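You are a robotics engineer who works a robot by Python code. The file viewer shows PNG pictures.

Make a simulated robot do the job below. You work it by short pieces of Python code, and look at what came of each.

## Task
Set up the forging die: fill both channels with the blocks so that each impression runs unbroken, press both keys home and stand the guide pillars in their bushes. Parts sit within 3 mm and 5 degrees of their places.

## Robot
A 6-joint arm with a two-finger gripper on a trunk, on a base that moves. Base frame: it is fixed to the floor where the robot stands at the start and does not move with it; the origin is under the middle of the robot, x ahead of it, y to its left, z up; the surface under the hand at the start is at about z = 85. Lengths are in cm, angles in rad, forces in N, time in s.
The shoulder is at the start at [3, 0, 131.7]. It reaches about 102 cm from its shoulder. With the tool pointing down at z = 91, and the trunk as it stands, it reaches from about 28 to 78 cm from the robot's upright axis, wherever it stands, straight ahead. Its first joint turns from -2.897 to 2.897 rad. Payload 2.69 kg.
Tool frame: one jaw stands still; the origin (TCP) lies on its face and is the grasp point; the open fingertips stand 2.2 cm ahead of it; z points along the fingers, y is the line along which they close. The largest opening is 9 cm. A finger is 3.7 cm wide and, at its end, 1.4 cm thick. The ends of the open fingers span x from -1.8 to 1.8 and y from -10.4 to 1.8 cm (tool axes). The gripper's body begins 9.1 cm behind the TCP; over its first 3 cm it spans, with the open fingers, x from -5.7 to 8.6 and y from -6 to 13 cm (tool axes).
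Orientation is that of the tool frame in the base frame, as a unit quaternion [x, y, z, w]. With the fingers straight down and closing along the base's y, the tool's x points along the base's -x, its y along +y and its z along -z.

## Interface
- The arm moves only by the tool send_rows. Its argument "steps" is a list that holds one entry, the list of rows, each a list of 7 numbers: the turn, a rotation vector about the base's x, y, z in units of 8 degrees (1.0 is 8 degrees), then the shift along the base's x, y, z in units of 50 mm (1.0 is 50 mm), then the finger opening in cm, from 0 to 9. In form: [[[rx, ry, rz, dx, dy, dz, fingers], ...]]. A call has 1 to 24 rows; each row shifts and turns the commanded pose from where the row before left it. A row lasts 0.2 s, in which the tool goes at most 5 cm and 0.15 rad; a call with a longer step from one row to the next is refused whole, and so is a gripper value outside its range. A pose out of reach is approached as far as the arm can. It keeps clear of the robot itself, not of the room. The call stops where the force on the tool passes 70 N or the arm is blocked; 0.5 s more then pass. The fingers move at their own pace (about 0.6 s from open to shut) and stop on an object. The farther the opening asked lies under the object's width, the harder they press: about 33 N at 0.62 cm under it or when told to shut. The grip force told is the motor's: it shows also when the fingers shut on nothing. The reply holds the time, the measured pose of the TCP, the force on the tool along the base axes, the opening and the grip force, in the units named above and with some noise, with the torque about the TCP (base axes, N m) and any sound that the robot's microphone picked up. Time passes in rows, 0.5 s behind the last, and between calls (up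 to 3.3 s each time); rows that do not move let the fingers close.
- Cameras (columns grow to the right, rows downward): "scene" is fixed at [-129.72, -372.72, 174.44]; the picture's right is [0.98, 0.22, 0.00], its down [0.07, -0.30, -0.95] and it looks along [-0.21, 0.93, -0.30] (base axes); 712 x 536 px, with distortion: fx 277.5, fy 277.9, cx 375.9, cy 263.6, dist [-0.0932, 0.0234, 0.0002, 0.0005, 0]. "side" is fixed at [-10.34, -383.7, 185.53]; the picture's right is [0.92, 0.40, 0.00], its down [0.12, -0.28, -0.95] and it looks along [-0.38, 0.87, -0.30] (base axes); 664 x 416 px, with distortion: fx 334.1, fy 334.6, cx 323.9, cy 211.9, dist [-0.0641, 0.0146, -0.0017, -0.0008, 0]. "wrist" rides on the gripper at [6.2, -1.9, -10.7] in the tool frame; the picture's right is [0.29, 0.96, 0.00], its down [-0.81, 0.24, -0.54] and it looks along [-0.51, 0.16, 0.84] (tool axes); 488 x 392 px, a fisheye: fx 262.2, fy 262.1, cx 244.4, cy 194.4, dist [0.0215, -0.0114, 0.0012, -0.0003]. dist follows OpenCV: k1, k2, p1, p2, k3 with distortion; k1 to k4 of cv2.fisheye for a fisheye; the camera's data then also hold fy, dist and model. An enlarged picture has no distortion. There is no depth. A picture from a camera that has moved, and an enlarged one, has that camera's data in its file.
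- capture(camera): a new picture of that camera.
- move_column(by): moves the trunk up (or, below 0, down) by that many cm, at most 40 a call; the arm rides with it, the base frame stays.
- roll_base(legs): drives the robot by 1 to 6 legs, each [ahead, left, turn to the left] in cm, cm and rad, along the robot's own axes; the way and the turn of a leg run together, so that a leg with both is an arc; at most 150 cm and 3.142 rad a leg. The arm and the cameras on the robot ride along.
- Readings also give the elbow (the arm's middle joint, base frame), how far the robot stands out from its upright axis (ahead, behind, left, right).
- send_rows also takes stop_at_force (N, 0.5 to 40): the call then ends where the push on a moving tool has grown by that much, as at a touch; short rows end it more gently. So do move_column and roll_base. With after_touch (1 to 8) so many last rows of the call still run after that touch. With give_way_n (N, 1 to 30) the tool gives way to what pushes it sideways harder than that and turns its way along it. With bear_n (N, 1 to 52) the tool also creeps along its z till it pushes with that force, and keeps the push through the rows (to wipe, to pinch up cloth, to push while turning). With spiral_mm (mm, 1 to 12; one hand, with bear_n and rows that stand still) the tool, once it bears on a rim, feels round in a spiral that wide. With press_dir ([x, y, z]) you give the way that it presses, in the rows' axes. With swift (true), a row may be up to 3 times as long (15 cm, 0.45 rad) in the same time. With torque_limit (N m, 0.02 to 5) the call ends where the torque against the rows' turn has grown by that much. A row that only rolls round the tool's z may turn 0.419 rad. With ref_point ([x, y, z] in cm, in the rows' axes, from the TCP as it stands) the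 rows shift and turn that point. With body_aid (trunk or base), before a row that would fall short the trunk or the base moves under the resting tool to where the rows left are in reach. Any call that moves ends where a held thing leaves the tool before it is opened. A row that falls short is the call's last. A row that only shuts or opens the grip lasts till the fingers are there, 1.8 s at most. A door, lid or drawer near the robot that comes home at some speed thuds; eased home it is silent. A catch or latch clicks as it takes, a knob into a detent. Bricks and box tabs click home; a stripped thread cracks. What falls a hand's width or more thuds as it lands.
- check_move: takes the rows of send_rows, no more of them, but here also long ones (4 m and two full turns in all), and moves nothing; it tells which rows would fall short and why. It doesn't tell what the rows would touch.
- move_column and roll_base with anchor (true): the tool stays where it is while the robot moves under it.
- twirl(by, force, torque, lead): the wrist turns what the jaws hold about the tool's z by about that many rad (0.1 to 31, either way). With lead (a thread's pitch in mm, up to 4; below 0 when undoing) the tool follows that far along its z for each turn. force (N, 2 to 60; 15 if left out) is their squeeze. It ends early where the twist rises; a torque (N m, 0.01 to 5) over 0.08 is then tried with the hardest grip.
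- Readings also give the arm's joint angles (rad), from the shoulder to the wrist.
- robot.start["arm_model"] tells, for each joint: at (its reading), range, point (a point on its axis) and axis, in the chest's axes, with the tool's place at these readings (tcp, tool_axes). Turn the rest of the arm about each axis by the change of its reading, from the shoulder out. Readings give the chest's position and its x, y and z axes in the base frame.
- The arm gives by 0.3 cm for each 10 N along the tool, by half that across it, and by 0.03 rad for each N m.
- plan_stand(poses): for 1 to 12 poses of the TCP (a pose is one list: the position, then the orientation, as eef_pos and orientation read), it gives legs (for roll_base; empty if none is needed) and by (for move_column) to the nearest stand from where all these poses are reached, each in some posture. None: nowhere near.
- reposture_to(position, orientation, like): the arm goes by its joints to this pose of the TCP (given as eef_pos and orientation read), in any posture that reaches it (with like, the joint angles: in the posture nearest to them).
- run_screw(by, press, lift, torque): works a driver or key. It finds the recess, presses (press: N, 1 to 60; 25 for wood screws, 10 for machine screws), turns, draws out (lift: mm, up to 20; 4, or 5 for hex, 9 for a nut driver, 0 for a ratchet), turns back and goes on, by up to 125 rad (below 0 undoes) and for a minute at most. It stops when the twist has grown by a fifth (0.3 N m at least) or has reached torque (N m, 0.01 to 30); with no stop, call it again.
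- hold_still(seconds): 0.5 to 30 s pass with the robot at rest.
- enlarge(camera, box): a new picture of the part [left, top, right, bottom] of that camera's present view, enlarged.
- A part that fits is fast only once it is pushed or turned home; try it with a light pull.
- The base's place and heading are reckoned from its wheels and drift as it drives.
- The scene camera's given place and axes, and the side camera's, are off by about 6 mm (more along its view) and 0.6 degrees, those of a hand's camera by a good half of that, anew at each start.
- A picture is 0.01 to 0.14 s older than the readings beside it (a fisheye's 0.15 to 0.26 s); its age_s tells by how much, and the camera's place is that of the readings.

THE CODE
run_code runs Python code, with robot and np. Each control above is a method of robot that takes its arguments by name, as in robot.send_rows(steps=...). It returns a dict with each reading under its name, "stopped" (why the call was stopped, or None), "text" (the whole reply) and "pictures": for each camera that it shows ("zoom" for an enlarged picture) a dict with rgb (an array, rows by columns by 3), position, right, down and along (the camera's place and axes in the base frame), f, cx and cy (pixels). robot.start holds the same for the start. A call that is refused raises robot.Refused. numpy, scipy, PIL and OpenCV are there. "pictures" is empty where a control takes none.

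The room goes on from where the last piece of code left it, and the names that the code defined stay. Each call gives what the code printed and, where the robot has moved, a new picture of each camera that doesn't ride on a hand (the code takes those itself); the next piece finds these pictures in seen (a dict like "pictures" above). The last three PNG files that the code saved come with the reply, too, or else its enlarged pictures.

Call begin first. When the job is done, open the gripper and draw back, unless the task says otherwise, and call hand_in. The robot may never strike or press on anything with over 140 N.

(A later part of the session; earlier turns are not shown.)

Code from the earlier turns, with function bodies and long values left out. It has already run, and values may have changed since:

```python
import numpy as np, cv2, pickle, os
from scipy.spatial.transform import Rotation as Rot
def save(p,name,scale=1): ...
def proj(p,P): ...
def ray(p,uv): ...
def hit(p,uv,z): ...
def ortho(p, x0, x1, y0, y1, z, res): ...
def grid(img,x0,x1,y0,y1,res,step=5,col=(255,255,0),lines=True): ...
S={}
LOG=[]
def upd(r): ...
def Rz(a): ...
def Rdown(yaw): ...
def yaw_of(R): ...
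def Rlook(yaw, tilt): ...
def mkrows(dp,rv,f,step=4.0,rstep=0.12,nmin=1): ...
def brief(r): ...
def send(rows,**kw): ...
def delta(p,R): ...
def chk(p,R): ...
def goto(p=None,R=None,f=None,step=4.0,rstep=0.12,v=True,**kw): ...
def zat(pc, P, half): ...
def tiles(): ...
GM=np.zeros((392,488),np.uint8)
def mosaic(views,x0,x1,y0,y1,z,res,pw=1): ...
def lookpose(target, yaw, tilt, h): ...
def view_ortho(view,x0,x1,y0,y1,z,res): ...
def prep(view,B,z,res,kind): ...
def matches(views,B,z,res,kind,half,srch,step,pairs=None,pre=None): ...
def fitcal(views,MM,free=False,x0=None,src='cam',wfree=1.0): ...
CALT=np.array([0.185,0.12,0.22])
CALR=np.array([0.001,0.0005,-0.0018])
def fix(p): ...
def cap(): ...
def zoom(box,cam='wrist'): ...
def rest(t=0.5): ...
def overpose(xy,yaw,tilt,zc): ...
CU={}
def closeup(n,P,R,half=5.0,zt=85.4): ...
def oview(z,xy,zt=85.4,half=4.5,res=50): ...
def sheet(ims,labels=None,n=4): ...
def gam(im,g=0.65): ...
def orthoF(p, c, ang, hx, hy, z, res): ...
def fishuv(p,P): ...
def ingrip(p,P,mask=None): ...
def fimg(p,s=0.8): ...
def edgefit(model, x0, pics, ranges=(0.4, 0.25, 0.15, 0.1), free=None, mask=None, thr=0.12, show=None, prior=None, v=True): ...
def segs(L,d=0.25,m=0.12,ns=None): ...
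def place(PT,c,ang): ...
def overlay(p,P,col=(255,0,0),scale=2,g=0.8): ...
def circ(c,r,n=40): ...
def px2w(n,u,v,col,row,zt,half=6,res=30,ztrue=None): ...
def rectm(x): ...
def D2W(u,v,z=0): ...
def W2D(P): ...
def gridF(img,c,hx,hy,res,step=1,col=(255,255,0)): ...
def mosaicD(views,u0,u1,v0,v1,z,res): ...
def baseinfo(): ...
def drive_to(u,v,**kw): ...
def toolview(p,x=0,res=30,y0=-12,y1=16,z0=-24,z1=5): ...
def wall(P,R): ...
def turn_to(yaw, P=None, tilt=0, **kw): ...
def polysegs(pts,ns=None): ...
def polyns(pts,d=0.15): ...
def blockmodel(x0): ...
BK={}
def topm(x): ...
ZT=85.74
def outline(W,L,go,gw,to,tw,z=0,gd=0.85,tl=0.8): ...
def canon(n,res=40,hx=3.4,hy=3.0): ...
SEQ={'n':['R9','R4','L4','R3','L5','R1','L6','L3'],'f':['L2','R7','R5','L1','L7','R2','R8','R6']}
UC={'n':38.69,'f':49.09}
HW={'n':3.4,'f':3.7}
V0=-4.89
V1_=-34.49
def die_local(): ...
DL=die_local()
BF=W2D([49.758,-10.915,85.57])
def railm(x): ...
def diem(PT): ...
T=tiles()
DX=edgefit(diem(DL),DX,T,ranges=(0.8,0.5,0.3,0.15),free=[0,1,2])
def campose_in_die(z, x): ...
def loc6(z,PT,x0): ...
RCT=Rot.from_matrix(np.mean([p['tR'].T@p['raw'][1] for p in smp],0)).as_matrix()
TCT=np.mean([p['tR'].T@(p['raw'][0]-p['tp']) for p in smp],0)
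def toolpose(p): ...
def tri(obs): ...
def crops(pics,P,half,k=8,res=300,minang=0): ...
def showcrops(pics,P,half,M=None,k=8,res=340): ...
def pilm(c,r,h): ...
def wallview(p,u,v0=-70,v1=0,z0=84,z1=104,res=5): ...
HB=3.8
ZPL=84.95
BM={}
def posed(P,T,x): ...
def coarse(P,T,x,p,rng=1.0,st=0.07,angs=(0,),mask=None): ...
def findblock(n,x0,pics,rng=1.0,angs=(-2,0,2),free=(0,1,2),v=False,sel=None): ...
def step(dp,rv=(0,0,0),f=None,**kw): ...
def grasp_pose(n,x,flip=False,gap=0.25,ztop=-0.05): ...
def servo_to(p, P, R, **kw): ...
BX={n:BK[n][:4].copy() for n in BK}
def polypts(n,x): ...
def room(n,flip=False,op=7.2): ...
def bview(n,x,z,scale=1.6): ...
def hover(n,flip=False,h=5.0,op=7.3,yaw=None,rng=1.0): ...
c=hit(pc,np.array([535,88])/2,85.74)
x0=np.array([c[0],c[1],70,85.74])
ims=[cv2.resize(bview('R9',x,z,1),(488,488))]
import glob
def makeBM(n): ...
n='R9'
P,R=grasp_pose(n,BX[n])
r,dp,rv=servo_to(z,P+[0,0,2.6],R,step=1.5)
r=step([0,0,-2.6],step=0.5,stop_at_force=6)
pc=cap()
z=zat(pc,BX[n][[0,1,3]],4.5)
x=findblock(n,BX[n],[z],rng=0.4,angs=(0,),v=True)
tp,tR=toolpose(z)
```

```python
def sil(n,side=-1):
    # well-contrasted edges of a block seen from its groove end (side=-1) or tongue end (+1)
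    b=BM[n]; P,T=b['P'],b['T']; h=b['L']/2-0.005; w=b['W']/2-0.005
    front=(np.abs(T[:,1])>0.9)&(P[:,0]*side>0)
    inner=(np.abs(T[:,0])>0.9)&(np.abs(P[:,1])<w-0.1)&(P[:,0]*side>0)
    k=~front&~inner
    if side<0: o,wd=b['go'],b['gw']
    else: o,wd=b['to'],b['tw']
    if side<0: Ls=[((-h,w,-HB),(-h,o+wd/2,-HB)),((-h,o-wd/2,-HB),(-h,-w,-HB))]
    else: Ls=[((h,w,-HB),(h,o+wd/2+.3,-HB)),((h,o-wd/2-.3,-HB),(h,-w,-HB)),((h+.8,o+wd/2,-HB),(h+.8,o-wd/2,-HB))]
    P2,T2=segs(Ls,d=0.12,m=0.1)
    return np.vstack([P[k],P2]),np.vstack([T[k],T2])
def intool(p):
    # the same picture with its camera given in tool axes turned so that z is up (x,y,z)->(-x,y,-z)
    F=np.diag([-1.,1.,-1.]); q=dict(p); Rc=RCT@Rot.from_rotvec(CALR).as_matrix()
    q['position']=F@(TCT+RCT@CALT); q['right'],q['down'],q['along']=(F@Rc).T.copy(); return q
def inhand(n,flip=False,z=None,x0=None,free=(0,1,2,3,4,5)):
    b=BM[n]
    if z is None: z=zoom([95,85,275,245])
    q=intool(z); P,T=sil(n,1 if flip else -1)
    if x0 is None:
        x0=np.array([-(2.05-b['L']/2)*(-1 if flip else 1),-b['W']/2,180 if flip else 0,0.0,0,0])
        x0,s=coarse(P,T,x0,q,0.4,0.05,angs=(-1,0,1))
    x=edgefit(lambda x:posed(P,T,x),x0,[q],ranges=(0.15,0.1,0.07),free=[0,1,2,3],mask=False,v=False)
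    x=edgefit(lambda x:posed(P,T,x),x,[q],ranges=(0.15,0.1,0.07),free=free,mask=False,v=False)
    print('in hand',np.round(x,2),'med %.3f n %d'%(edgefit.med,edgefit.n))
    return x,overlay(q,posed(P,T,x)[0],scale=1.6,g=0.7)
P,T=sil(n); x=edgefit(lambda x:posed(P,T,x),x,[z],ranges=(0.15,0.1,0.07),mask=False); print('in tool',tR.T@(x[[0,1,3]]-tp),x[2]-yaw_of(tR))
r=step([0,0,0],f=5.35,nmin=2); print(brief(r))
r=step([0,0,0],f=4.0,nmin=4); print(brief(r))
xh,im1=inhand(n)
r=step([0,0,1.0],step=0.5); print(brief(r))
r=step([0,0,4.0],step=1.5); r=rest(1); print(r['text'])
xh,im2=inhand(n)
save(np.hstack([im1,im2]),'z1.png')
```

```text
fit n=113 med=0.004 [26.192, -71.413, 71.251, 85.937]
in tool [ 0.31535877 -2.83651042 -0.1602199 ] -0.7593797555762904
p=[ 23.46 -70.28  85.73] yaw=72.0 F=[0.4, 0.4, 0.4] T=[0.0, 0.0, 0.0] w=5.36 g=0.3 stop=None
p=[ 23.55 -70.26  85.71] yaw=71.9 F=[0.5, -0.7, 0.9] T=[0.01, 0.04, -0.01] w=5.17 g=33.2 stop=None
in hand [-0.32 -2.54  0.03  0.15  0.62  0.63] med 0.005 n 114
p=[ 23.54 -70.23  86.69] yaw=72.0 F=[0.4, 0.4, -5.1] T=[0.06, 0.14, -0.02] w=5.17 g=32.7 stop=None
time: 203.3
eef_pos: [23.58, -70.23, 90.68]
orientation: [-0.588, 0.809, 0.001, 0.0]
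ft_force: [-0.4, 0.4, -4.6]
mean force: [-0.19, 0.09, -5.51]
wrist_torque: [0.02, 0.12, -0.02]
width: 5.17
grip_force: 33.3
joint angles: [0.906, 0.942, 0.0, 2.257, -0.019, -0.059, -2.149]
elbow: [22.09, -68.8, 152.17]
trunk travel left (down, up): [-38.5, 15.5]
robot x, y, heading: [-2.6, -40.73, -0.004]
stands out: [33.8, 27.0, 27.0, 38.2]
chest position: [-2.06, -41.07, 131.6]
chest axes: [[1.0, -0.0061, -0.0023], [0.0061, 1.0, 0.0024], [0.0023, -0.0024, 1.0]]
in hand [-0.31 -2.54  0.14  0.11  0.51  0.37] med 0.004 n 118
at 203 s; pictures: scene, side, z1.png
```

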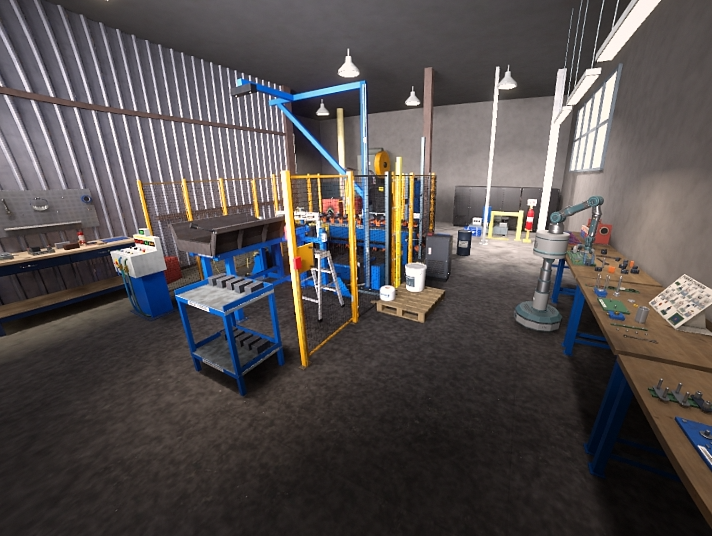

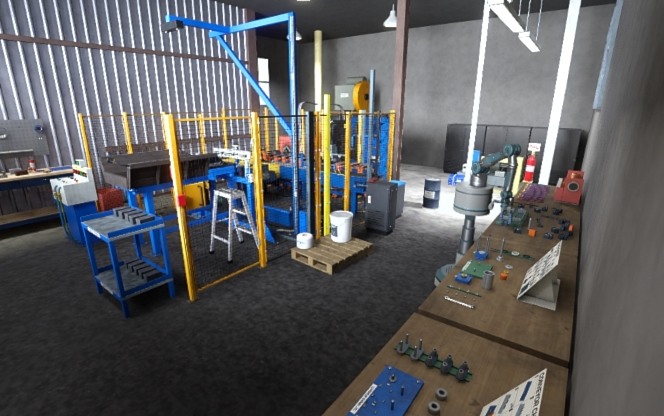

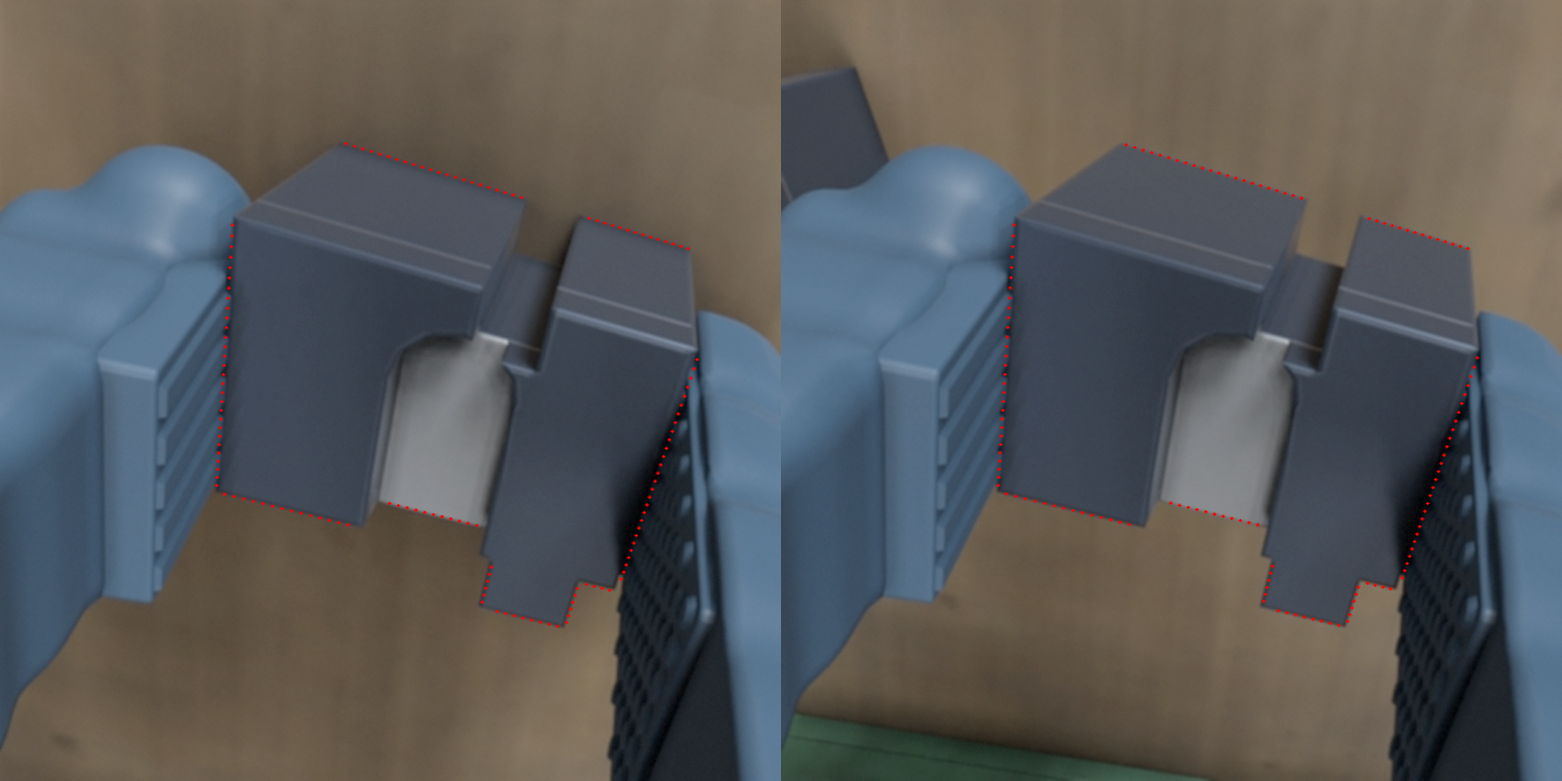

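```python
h9=r'''
def D2B(P): return Rz(DX[2])@(np.asarray(P,float)-[44,-20,0])+[DX[0],DX[1],DX[3]]
def B2D(P,X=None):
    X=DX if X is None else X
    return Rz(X[2]).T@(np.asarray(P,float)-[X[0],X[1],X[3]])+[44,-20,0]
PLACED={'n':[],'f':[]}; PV={}
def front(ch): 
    return V0 if not PLACED[ch] else PV[PLACED[ch][-1]][1]-BM[PLACED[ch][-1]]['L']/2
def held_pose(xh):
    # block frame -> tool frame
    F=np.diag([-1.,1.,-1.]); R=Rz(xh[2])
    return F@np.array([xh[0],xh[1],xh[3]]),F@R
def tool_for(xh,c,ang):
    t,Rb=held_pose(xh); R=Rz(ang)@Rb.T
    return np.asarray(c)-R@t,R
def slot(n,ch,back=0,up=0,du=0):
    return np.array([UC[ch]+du,front(ch)-0.02-BM[n]['L']/2-back,ZPL+HB+up])
'''
exec(h9)
DX=np.array([37.66,-30.39,-14.42,0.0])
goto([26,-68,108],step=3)
r=upd(robot.move_column(by=-8)); print(brief(r),r['chest position'])
ch='n'; P,R=tool_for(xh,D2B(slot(n,ch,1.15,4.0)),DX[2]-90); print(P,yaw_of(R))
turn_to(-10,[38,-42,101],0)
turn_to(yaw_of(R),[P[0],P[1],100],0)
r=goto(P,R,step=2); r=rest(); print(r['joint angles'])
pc=cap(); xh,im=inhand(n,x0=xh)
z=zoom([95,0,305,210])
PD=diem(DL)(DX)[0]
save(np.hstack([overlay(z,PD,scale=1.6),im]),'z1.png'); save(pc,'w.png',1.6)
```

```text
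p=[ 25.95 -67.91 108.04] yaw=72.0 F=[0.2, 0.0, -5.7] T=[0.02, 0.13, 0.02] w=5.17 g=32.6 stop=None
p=[ 26.09 -68.04 100.  ] yaw=72.0 F=[-0.3, -0.6, -4.8] T=[0.06, 0.14, 0.01] w=5.17 g=32.7 stop=None [-2.12, -41.02, 123.82]
[ 37.92686989 -18.23169707  92.63849528] -104.56312757394196
p=[ 38.01 -41.96 101.01] yaw=-9.8 F=[-0.8, -0.6, -5.1] T=[0.1, -0.03, -0.01] w=5.17 g=32.5 stop=None
p=[ 37.77 -18.18  99.92] yaw=-104.8 F=[0.2, 0.5, -5.4] T=[-0.03, -0.13, -0.03] w=5.17 g=32.7 stop=None
p=[ 37.96 -18.34  92.72] yaw=-104.8 F=[0.1, -0.2, -5.6] T=[-0.02, -0.15, -0.02] w=5.17 g=33.5 stop=None
[-0.55, 0.717, 0.0, 2.159, 0.002, 0.264, 2.368]
in hand [-0.36 -2.56  0.69  0.1   1.88  0.02] med 0.007 n 110
at 216 s; pictures: scene, side, z1.png, w.png
```

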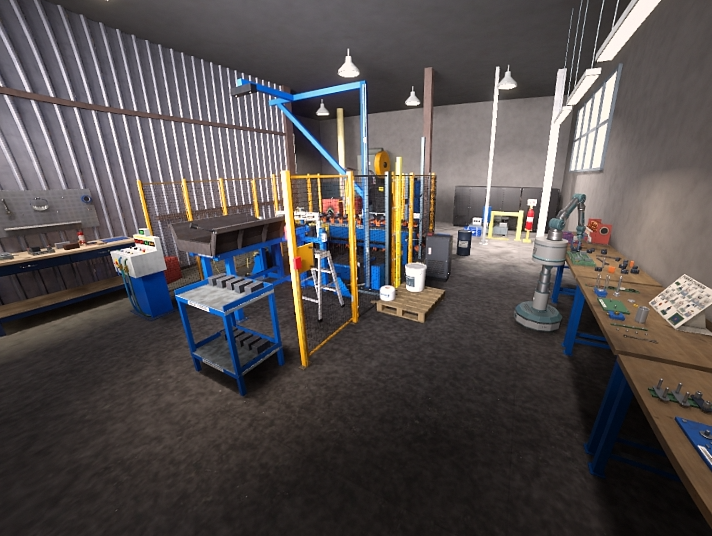

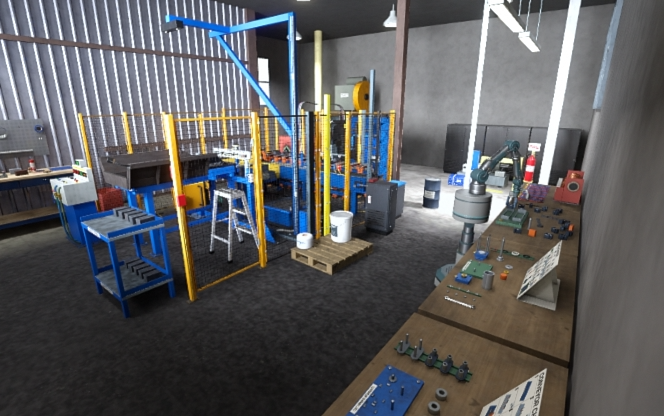

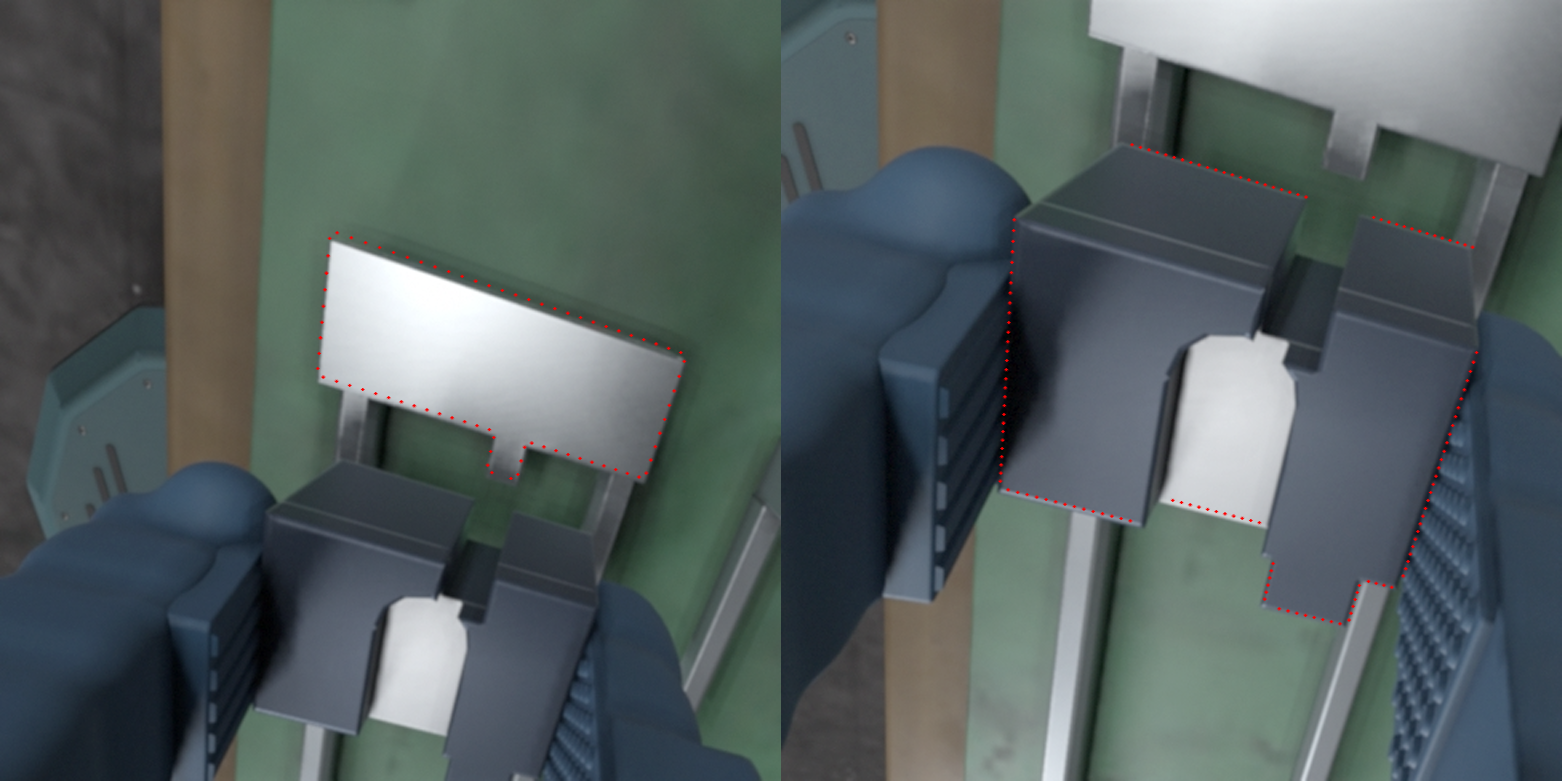

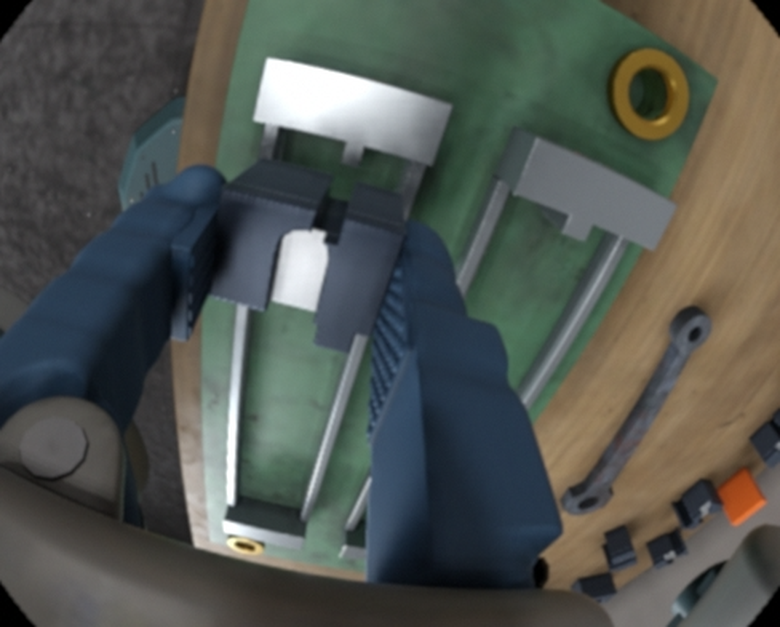

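```python
GH=GM.copy()
cv2.fillPoly(GH,[np.array([(0,180),(50,135),(85,112),(110,98),(135,98),(146,115),(140,180),(124,218),(104,222),(92,270),(84,330),(0,330)])],1)
cv2.fillPoly(GH,[np.array([(85,112),(85,98),(128,96),(130,120)])],1)
def holdmask(n,xh):
    m=GH.copy(); pts=BM[n]['pts']; P=np.vstack([np.c_[pts,np.full(len(pts),z)] for z in (0,-HB)])
    Q=posed(P,P,xh)[0]; uv=fishuv(intool({}),Q)
    cv2.fillConvexPoly(m,cv2.convexHull(np.round(uv).astype(np.int32)),1)
    return cv2.dilate(m,np.ones((7,7),np.uint8))
def railsegs(z,o,i,ch,va,vb,n=40):
    Ls=[]
    for s in (1,-1):
        Ls+=[((UC[ch]+s*(HW[ch]-i),va,z),(UC[ch]+s*(HW[ch]-i),vb,z)),((UC[ch]+s*(HW[ch]-o),va,z),(UC[ch]+s*(HW[ch]-o),vb,z))]
    return segs(Ls,ns=[n]*4)
def cat(*a): return np.vstack([q[0] for q in a]),np.vstack([q[1] for q in a])
def dpose(P,T,x):
    R=Rz(x[2])
    if len(x)>4: R=R@Rot.from_rotvec(np.radians([x[4],x[5],0])).as_matrix()
    return (P-[44,-20,86])@R.T+[x[0],x[1],86+x[3]],T@R.T
xh=np.array([-0.31,-2.55,0.1,0.11,0,0.4])
zs=[z,zoom([110,185,255,330]),zoom([280,20,460,200])]
mk=holdmask(n,xh)
def m(x):
    P,T=cat(DL,circ(BF,2.116),railsegs(*x[6:9],'n',V0-.5,V1_+3),railsegs(*x[6:9],'f',V0-1.5,V0-8,10))
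    return dpose(P,T,x[:6])
x=edgefit(m,np.r_[DX,0,0,86.1,0,0.55],zs,ranges=(0.3,0.2),free=[0,1,2,3],mask=mk)
x=edgefit(m,x,zs,ranges=(0.15,0.1,0.08),mask=mk)
P=m(x)[0]; P=P[~ingrip(z,P,mk)]
save(np.hstack([overlay(q,P,scale=1.2) for q in zs]),'z1.png')
```

```text
fit n=318 med=0.020 [37.667, -30.502, -14.375, -0.054, 0.0, 0.0, 86.1, 0.0, 0.55]
fit n=285 med=0.008 [37.679, -30.51, -14.336, -0.061, 0.125, 0.231, 86.1, -0.025, 0.517]
at 216 s; pictures: z1.png
```

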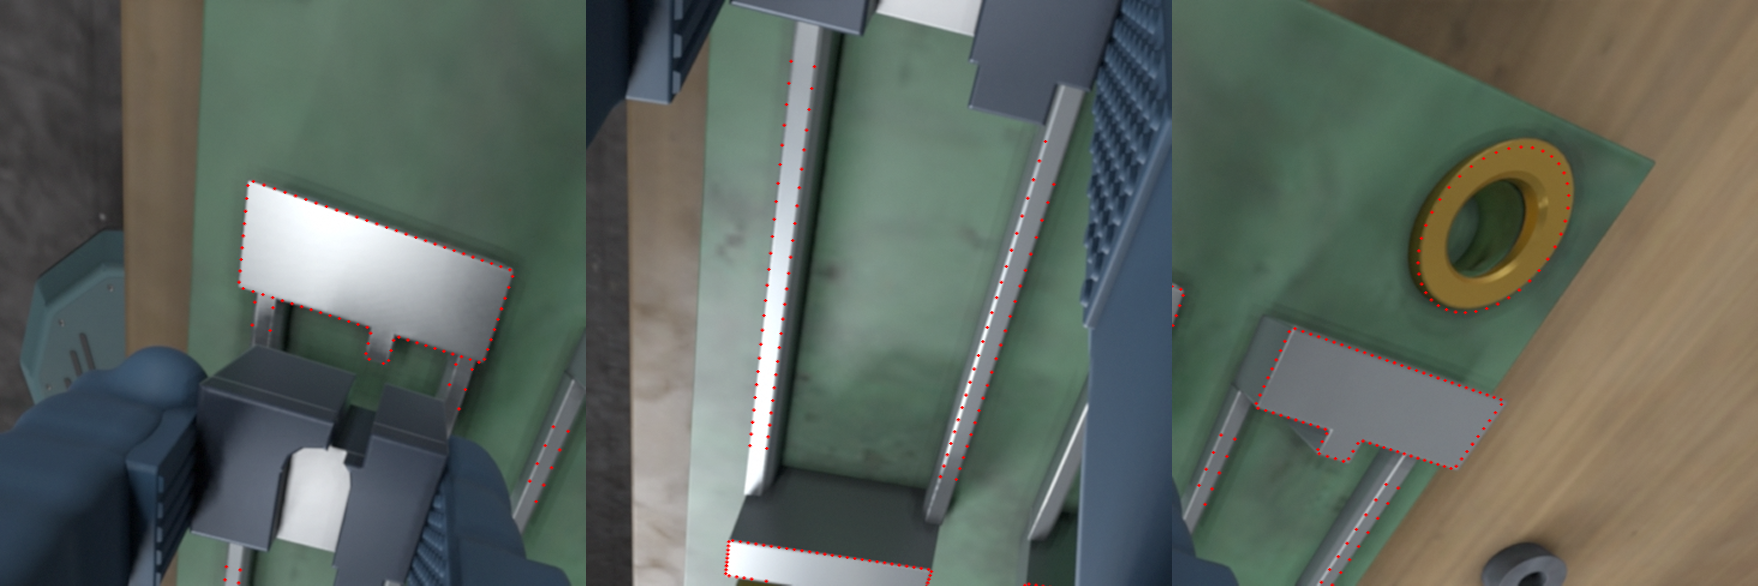

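```python
h10=r'''
RAIL=(86.1,-0.02,0.52)
def scene_model(ch,vheld):
    parts=[DL]
    for c in 'nf':
        va=front(c)-(1.5 if c!=ch else 0.4)
        if va>V1_+2: parts.append(railsegs(*RAIL,c,va,V1_+1.5,max(3,int((va-V1_)/(0.5 if c==ch else 1.0)))))
    P,T=cat(*parts)
    for c in 'nf':
        if PLACED[c]:   # the ribbed stop's inner edge is hidden by the first block
            k=~((np.abs(P[:,0]-UC[c])<HW[c]-0.05)&(P[:,1]<V0+0.1)&(P[:,1]>V0-1)&(P[:,2]>87.7)); P=P[k]; T=T[k]
    return P,T
def placed_edges(m):
    b=BM[m]; P,T=b['P'],b['T']; w=b['W']/2-0.1
    k=(P[:,0]>0)|(np.abs(P[:,1])>w)
    return P[k],T[k]
def measure(n,ch,xh,flip=False,first=False,v=True):
    global DX
    rest(); pc=cap()
    zs=[zoom([95,0,305,210]),zoom([110,185,255,330]),zoom([270,10,460,200]) if (ch=='n')!=flip else zoom([0,0,150,150])]
    mk=holdmask(n,xh); P,T=scene_model(ch,0)
    x=np.r_[DX,0,0]
    if first:
        P0=P-[44,-20,0]; x4,s=coarse(P0,T,DX,zs[0],1.2,0.08,angs=(0,),mask=mk); x[:4]=x4
        x=edgefit(lambda x:dpose(P,T,x),x,zs,ranges=(0.4,0.3),free=[0,1,2],mask=mk,v=False)
    x=edgefit(lambda x:dpose(P,T,x),x,zs,ranges=(0.25,0.15,0.1,0.08),free=[0,1,2,3],mask=mk,v=False)
    med=edgefit.med; DX=x[:4].copy()
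    tp,tR=toolpose(pc); t,Rb=held_pose(xh); Rw=tR@Rb
    c=B2D(tp+tR@t); ang=(np.degrees(np.arctan2(Rw[1,0],Rw[0,0]))-(DX[2]-90)+180)%360-180
    Q=dpose(P,T,x)[0]; Q=Q[~ingrip(zs[0],Q,mk)]; out=dict(c=c,ang=ang,pc=pc,zs=zs,tilt=np.degrees(Rz(DX[2]).T@Rw[:,2])[:2],du=0.0)
    s=''
    if PLACED[ch]:
        m=PLACED[ch][-1]; Pb,Tb=placed_edges(m); x0=np.r_[D2B([PV[m][0],PV[m][1],ZPL+HB])[:2],DX[2]-90+PV[m][2],ZPL+HB+DX[3]]
        xb=edgefit(lambda x:posed(Pb,Tb,x),x0,zs[:2],ranges=(0.2,0.12,0.08),free=[0,1,2],mask=mk,v=False)
        d=B2D(xb[[0,1,3]]); a=xb[2]-(DX[2]-90); out['prev']=np.array([d[0],d[1],a])
        out['du']=d[0]-UC[ch]+np.radians(a)*(BM[m]['L']/2+0.4)
        s=' prev du %.2f v %.2f (was %.2f) ang %.1f med %.3f'%(d[0]-UC[ch],d[1],PV[m][1],a,edgefit.med)
        Qb=posed(Pb,Tb,xb)[0]; Q=np.vstack([Q,Qb[~ingrip(zs[0],Qb,mk)]]); fr=d[1]-BM[m]['L']/2
    else: fr=V0
    out['gap']=fr-(c[1]+BM[n]['L']/2); out['up']=c[2]-ZPL-HB
    if v: print('held du %.2f gap %.2f up %.2f ang %.2f tilt %s | die %s med %.3f'%(c[0]-UC[ch],out['gap'],out['up'],ang,np.round(out['tilt'],2),np.round(DX,2),med)+s)
    im=overlay(zs[0],Q,scale=1.6,g=0.7)
    q=intool(zs[0]); Ph=posed(BM[n]['P'],BM[n]['T'],xh)[0]
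    for u,v_ in proj(q,Ph): cv2.circle(im,(int(((u+.5)*1.6-.5)*16),int(((v_+.5)*1.6-.5)*16)),14,(0,255,0),-1,cv2.LINE_AA,4)
    out['im']=im
    return out
def stepD(d,ang=0,xh=None,**kw):
    # shift in die axes; turn by ang (deg) about the held block's middle
    dp=Rz(DX[2])@np.array(d,float); rv=np.array([0,0,np.radians(ang)])
    if xh is not None and ang: dp=dp-np.cross(rv,S['R']@held_pose(xh)[0])
    return step(dp,rv,**kw)
'''
exec(h10)
DX=x[:4].copy()
o=measure(n,ch,xh); ims=[o['im']]
r=stepD([UC[ch]-o['c'][0],o['gap']-1.15,1.6-o['up']],-o['ang'],xh,step=0.8,stop_at_force=6); print(brief(r))
o=measure(n,ch,xh); ims.append(o['im'])
save(np.hstack(ims),'z1.png')
```

```text
held du -0.00 gap 1.05 up 4.11 ang -0.18 tilt [ 0.1  -0.03] | die [ 37.69 -30.52 -14.35  -0.06] med 0.013
p=[ 37.76 -18.41  90.15] yaw=-104.8 F=[-0.5, 0.4, -6.1] T=[-0.06, -0.11, -0.01] w=5.17 g=32.9 stop=None
held du -0.09 gap 1.18 up 1.59 ang -0.19 tilt [0.01 0.05] | die [ 3.773e+01 -3.058e+01 -1.441e+01  1.000e-02] med 0.009
at 219 s; pictures: scene, side, z1.png
```

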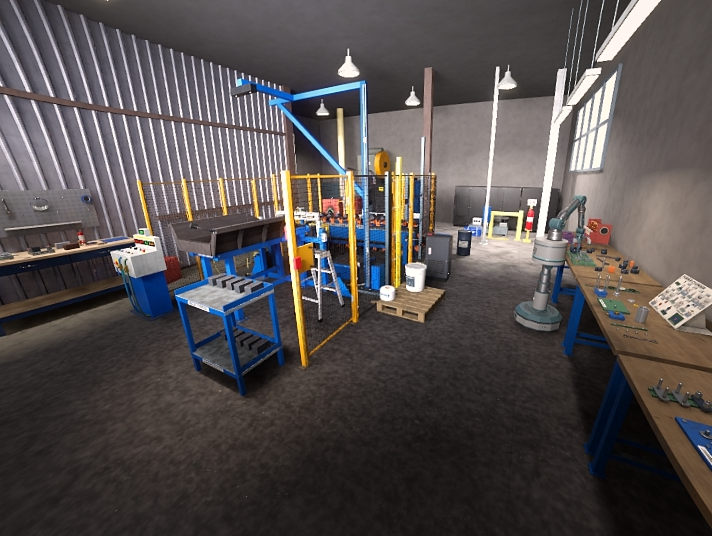

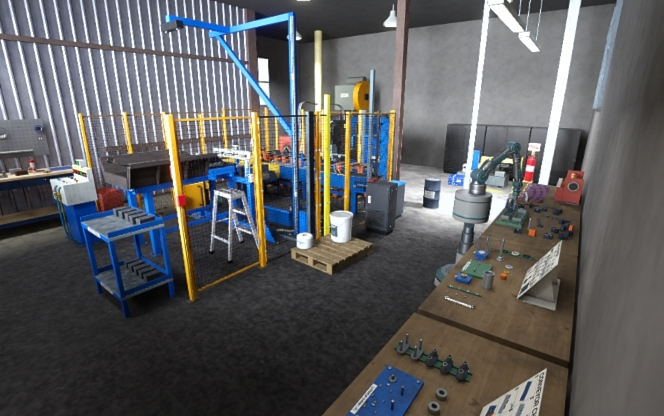

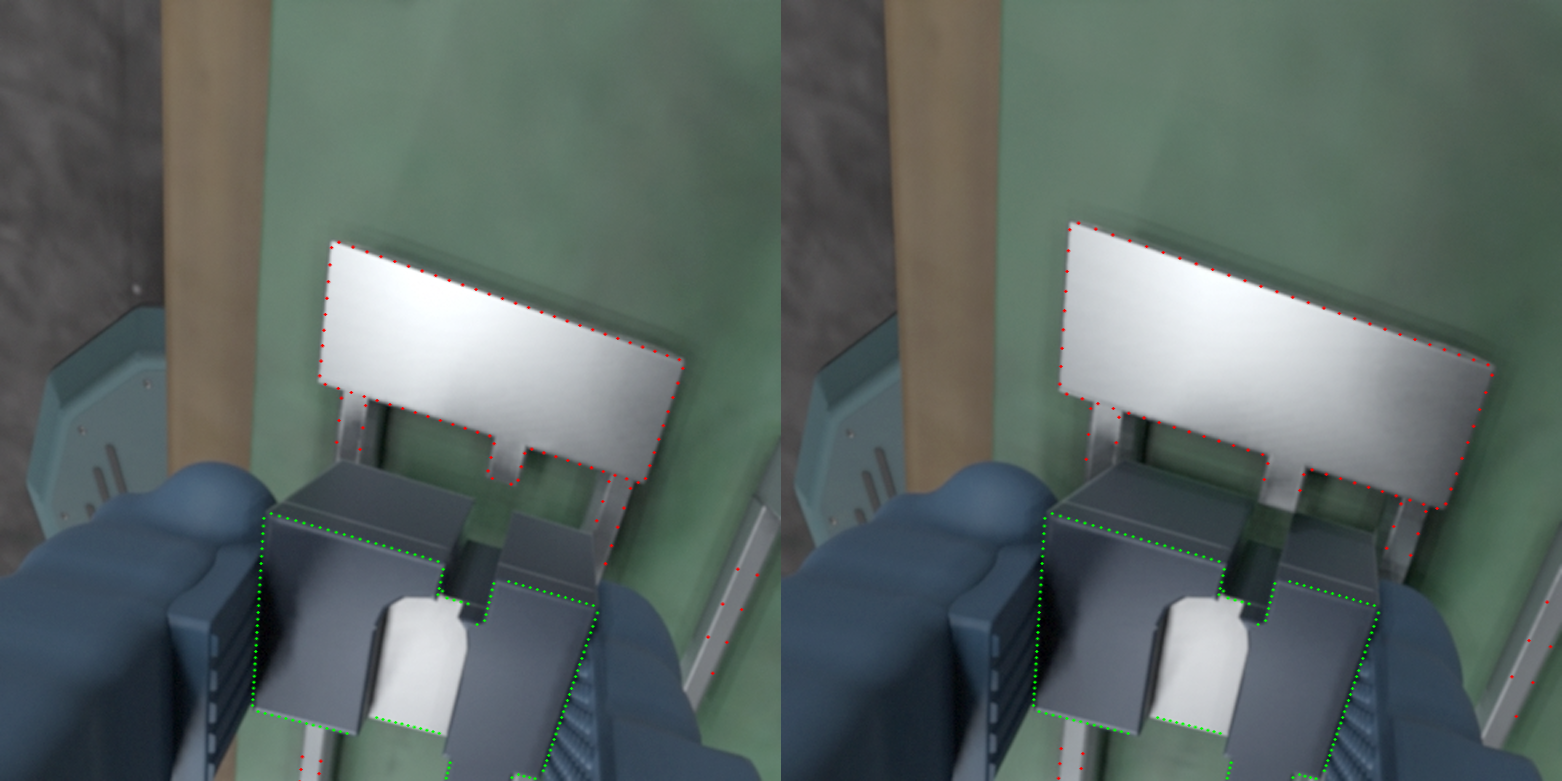

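```python
np.set_printoptions(suppress=True,linewidth=160)
r=stepD([UC[ch]-o['c'][0],0,0]); 
r=stepD([0,0,-1.2],step=0.3,stop_at_force=4); print(brief(r))
o=measure(n,ch,xh); ims=[o['im']]; print(S['r'].get('mean force'))
r=stepD([0,0,-0.7],step=0.1,stop_at_force=4); print(brief(r)); print(r['text'][:300])
o=measure(n,ch,xh); ims.append(o['im']); print(S['r'].get('mean force'))
save(np.hstack(ims),'z1.png')
```

```text
p=[ 37.86 -18.3   89.  ] yaw=-104.8 F=[0.2, -0.2, -5.6] T=[-0.04, -0.14, 0.0] w=5.17 g=32.6 stop=None
held du -0.01 gap 1.19 up 0.46 ang -0.19 tilt [ 0.1  -0.01] | die [ 37.77 -30.59 -14.38  -0.11] med 0.008
[-0.17, -0.39, -5.67]
p=[ 37.89 -18.43  88.79] yaw=-104.8 F=[-0.4, 0.1, -4.1] T=[-0.03, -0.09, -0.02] w=5.17 g=32.5 stop=stopped in row 5: the force on the tool changed by as much as was asked; the commanded pose now lies on the row's line, as far along as the tool got
time: 222.8
eef_pos: [37.89, -18.43, 88.79]
orientation: [0.792, 0.61, 0.0, -0.001]
ft_force: [-0.4, 0.1, -4.1]
wrist_torque: [-0.03, -0.09, -0.02]
width: 5.17
grip_force: 32.5
joint angles: [-0.548, 0.813, 0.0, 2.138, 0.007, 0.188, 2.361]
elbow: [28.42, -24.59, 148.79]
joints allow a turn about the
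held du -0.01 gap 1.20 up 0.13 ang -0.18 tilt [0.1  0.01] | die [ 37.69 -30.55 -14.44   0.02] med 0.008
[-0.2, -0.43, -5.13]
at 223 s; pictures: scene, side, z1.png
```

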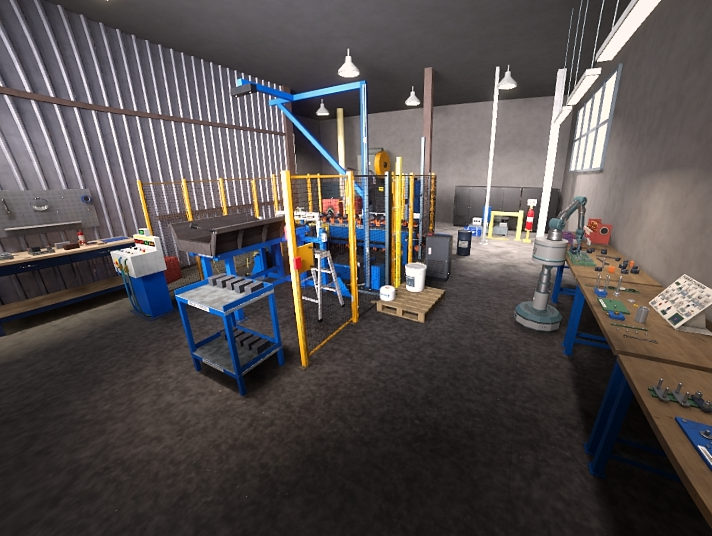

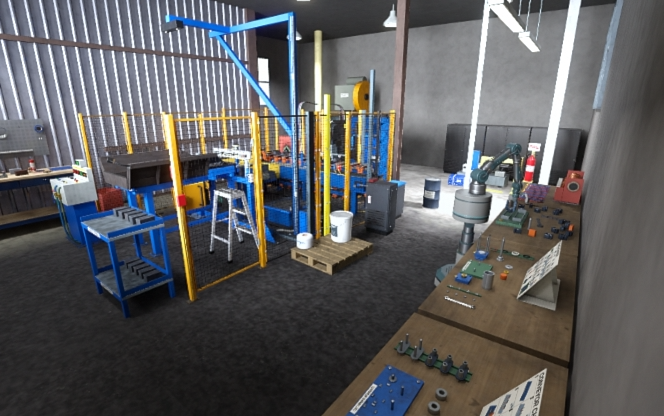

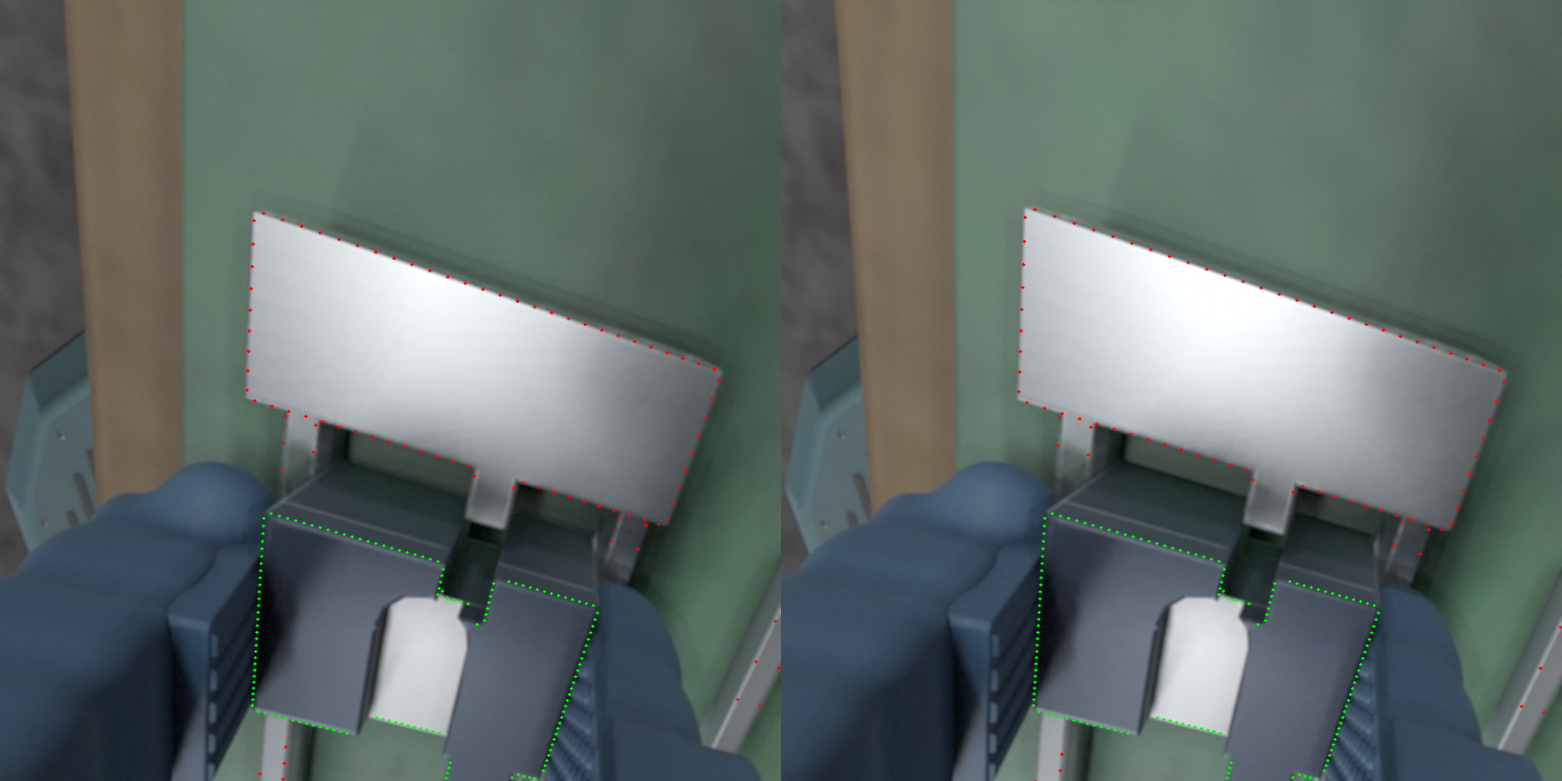

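```python
r=stepD([0,0,0.08])
r=stepD([0,1.5,0],step=0.15,stop_at_force=7); print(brief(r))
o=measure(n,ch,xh); ims=[o['im']]; print(S['r'].get('mean force'))
save(np.hstack(ims),'z1.png')
```

```text
p=[ 37.98 -18.06  88.83] yaw=-104.5 F=[0.3, -3.2, -5.5] T=[-0.05, -0.16, 0.09] w=5.17 g=32.8 stop=stopped in row 7: the force on the tool changed by as much as was asked; the commanded pose now lies on the row's line, as far along as the tool got
held du -0.05 gap 0.74 up 0.21 ang -0.09 tilt [0.08 0.03] | die [ 37.7  -30.56 -14.34  -0.14] med 0.007
[0.63, -3.08, -5.31]
at 226 s; pictures: scene, side, z1.png
```

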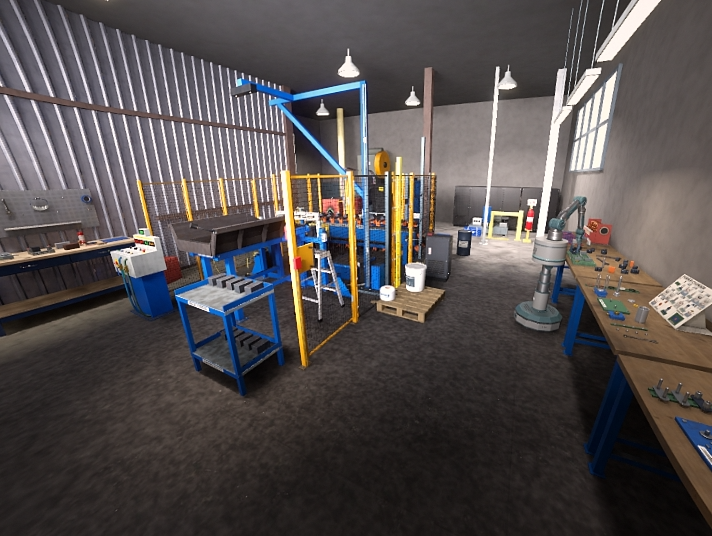

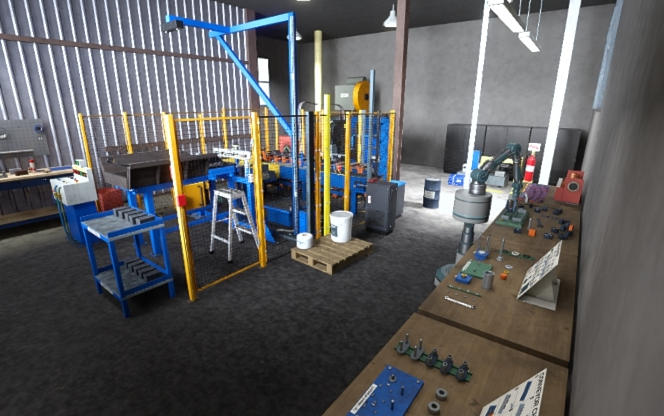

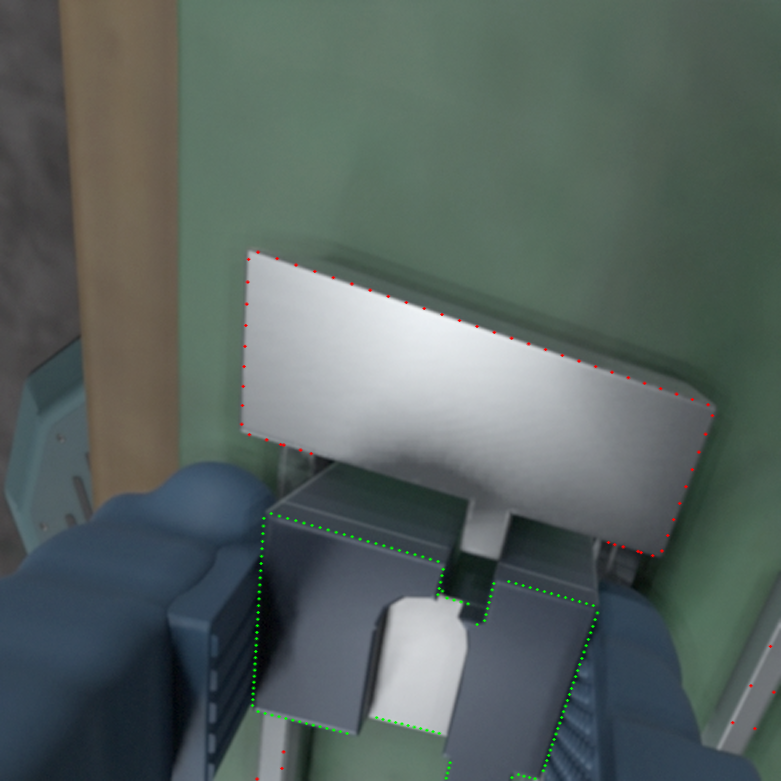

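```python
zj=zoom([190,115,250,175]); ims=[gam(zj['rgb'],0.6)]
r=stepD([0,-0.25,0]); r=stepD([0.10,0,0])
o=measure(n,ch,xh); print(S['r'].get('mean force'))
zj=zoom([190,115,250,175]); ims.append(gam(zj['rgb'],0.6))
r=stepD([0,1.3,0],step=0.12,stop_at_force=7); print(brief(r))
o=measure(n,ch,xh); print(S['r'].get('mean force'))
zj=zoom([190,115,250,175]); ims.append(gam(zj['rgb'],0.6))
save(np.hstack(ims),'z1.png'); save(o['im'],'z2.png')
```

```text
held du 0.07 gap 0.95 up 0.20 ang -0.18 tilt [0.1  0.03] | die [ 37.63 -30.62 -14.29   0.01] med 0.006
[-0.83, 0.28, -5.6]
p=[ 38.09 -17.91  88.77] yaw=-104.7 F=[-0.8, -0.6, -5.8] T=[-0.04, -0.17, 0.04] w=5.17 g=32.7 stop=stopped in row 6: the force on the tool changed by as much as was asked; the commanded pose now lies on the row's line, as far along as the tool got
held du 0.06 gap 0.70 up 0.18 ang -0.18 tilt [0.17 0.02] | die [ 37.73 -30.63 -14.37  -0.02] med 0.005
[-1.25, 0.75, -5.47]
at 230 s; pictures: scene, side, z1.png, z2.png
```

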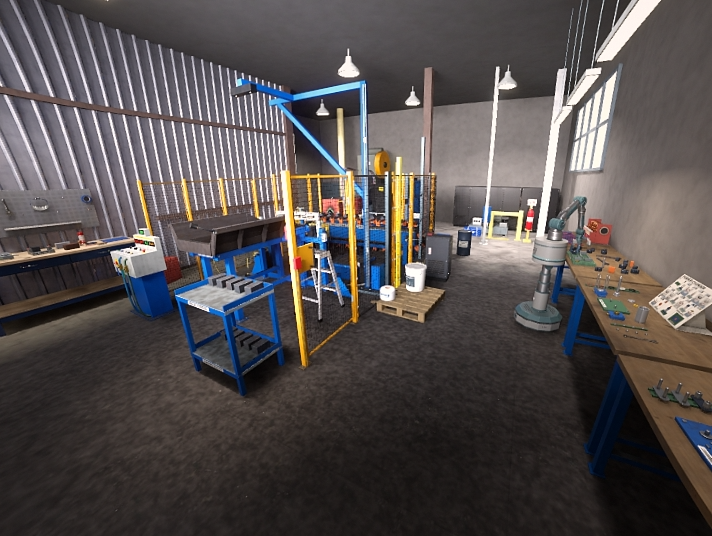

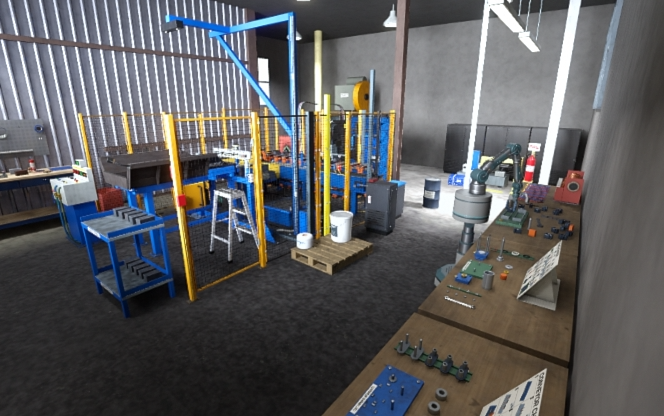

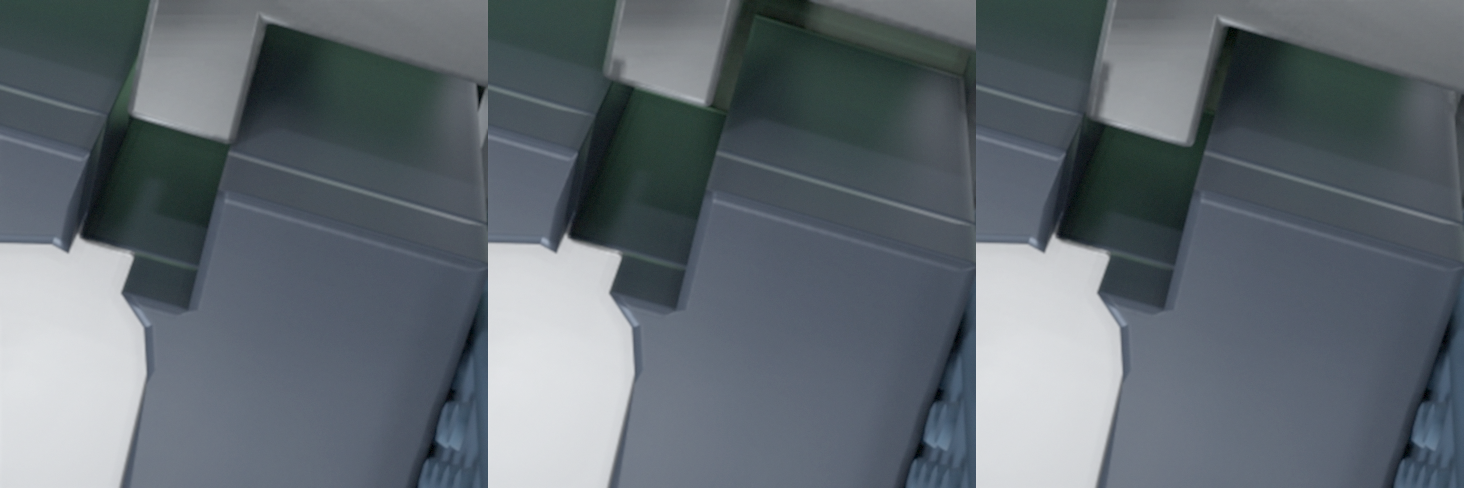

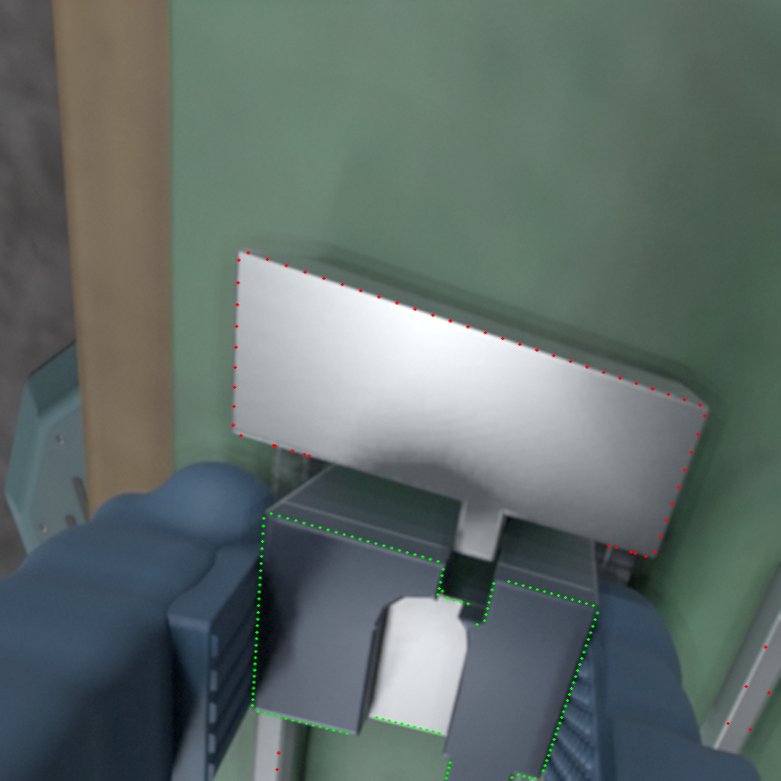

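```python
r=stepD([0,-0.15,0]); r=stepD([-0.055,0,0])
o=measure(n,ch,xh); print(S['r'].get('mean force'))
zj=zoom([190,115,250,175]); ims=[gam(zj['rgb'],0.6)]
r=stepD([0,1.3,0],step=0.12,stop_at_force=7); print(brief(r))
o=measure(n,ch,xh); print(S['r'].get('mean force'))
zj=zoom([190,115,250,175]); ims.append(gam(zj['rgb'],0.6))
save(np.hstack(ims),'z1.png'); save(o['im'],'z2.png')
```

```text
held du 0.08 gap 0.83 up 0.16 ang -0.10 tilt [0.21 0.07] | die [ 37.66 -30.58 -14.33   0.1 ] med 0.009
[-2.06, 0.95, -5.12]
p=[ 38.06 -17.94  88.79] yaw=-104.7 F=[0.1, 0.3, -5.1] T=[-0.01, -0.09, -0.01] w=5.17 g=32.5 stop=stopped in row 5: the force on the tool changed by as much as was asked; the commanded pose now lies on the row's line, as far along as the tool got
held du 0.04 gap 0.65 up 0.08 ang -0.23 tilt [ 0.22 -0.02] | die [ 37.69 -30.51 -14.3    0.04] med 0.008
[0.08, 0.58, -5.52]
at 234 s; pictures: scene, side, z1.png, z2.png
```

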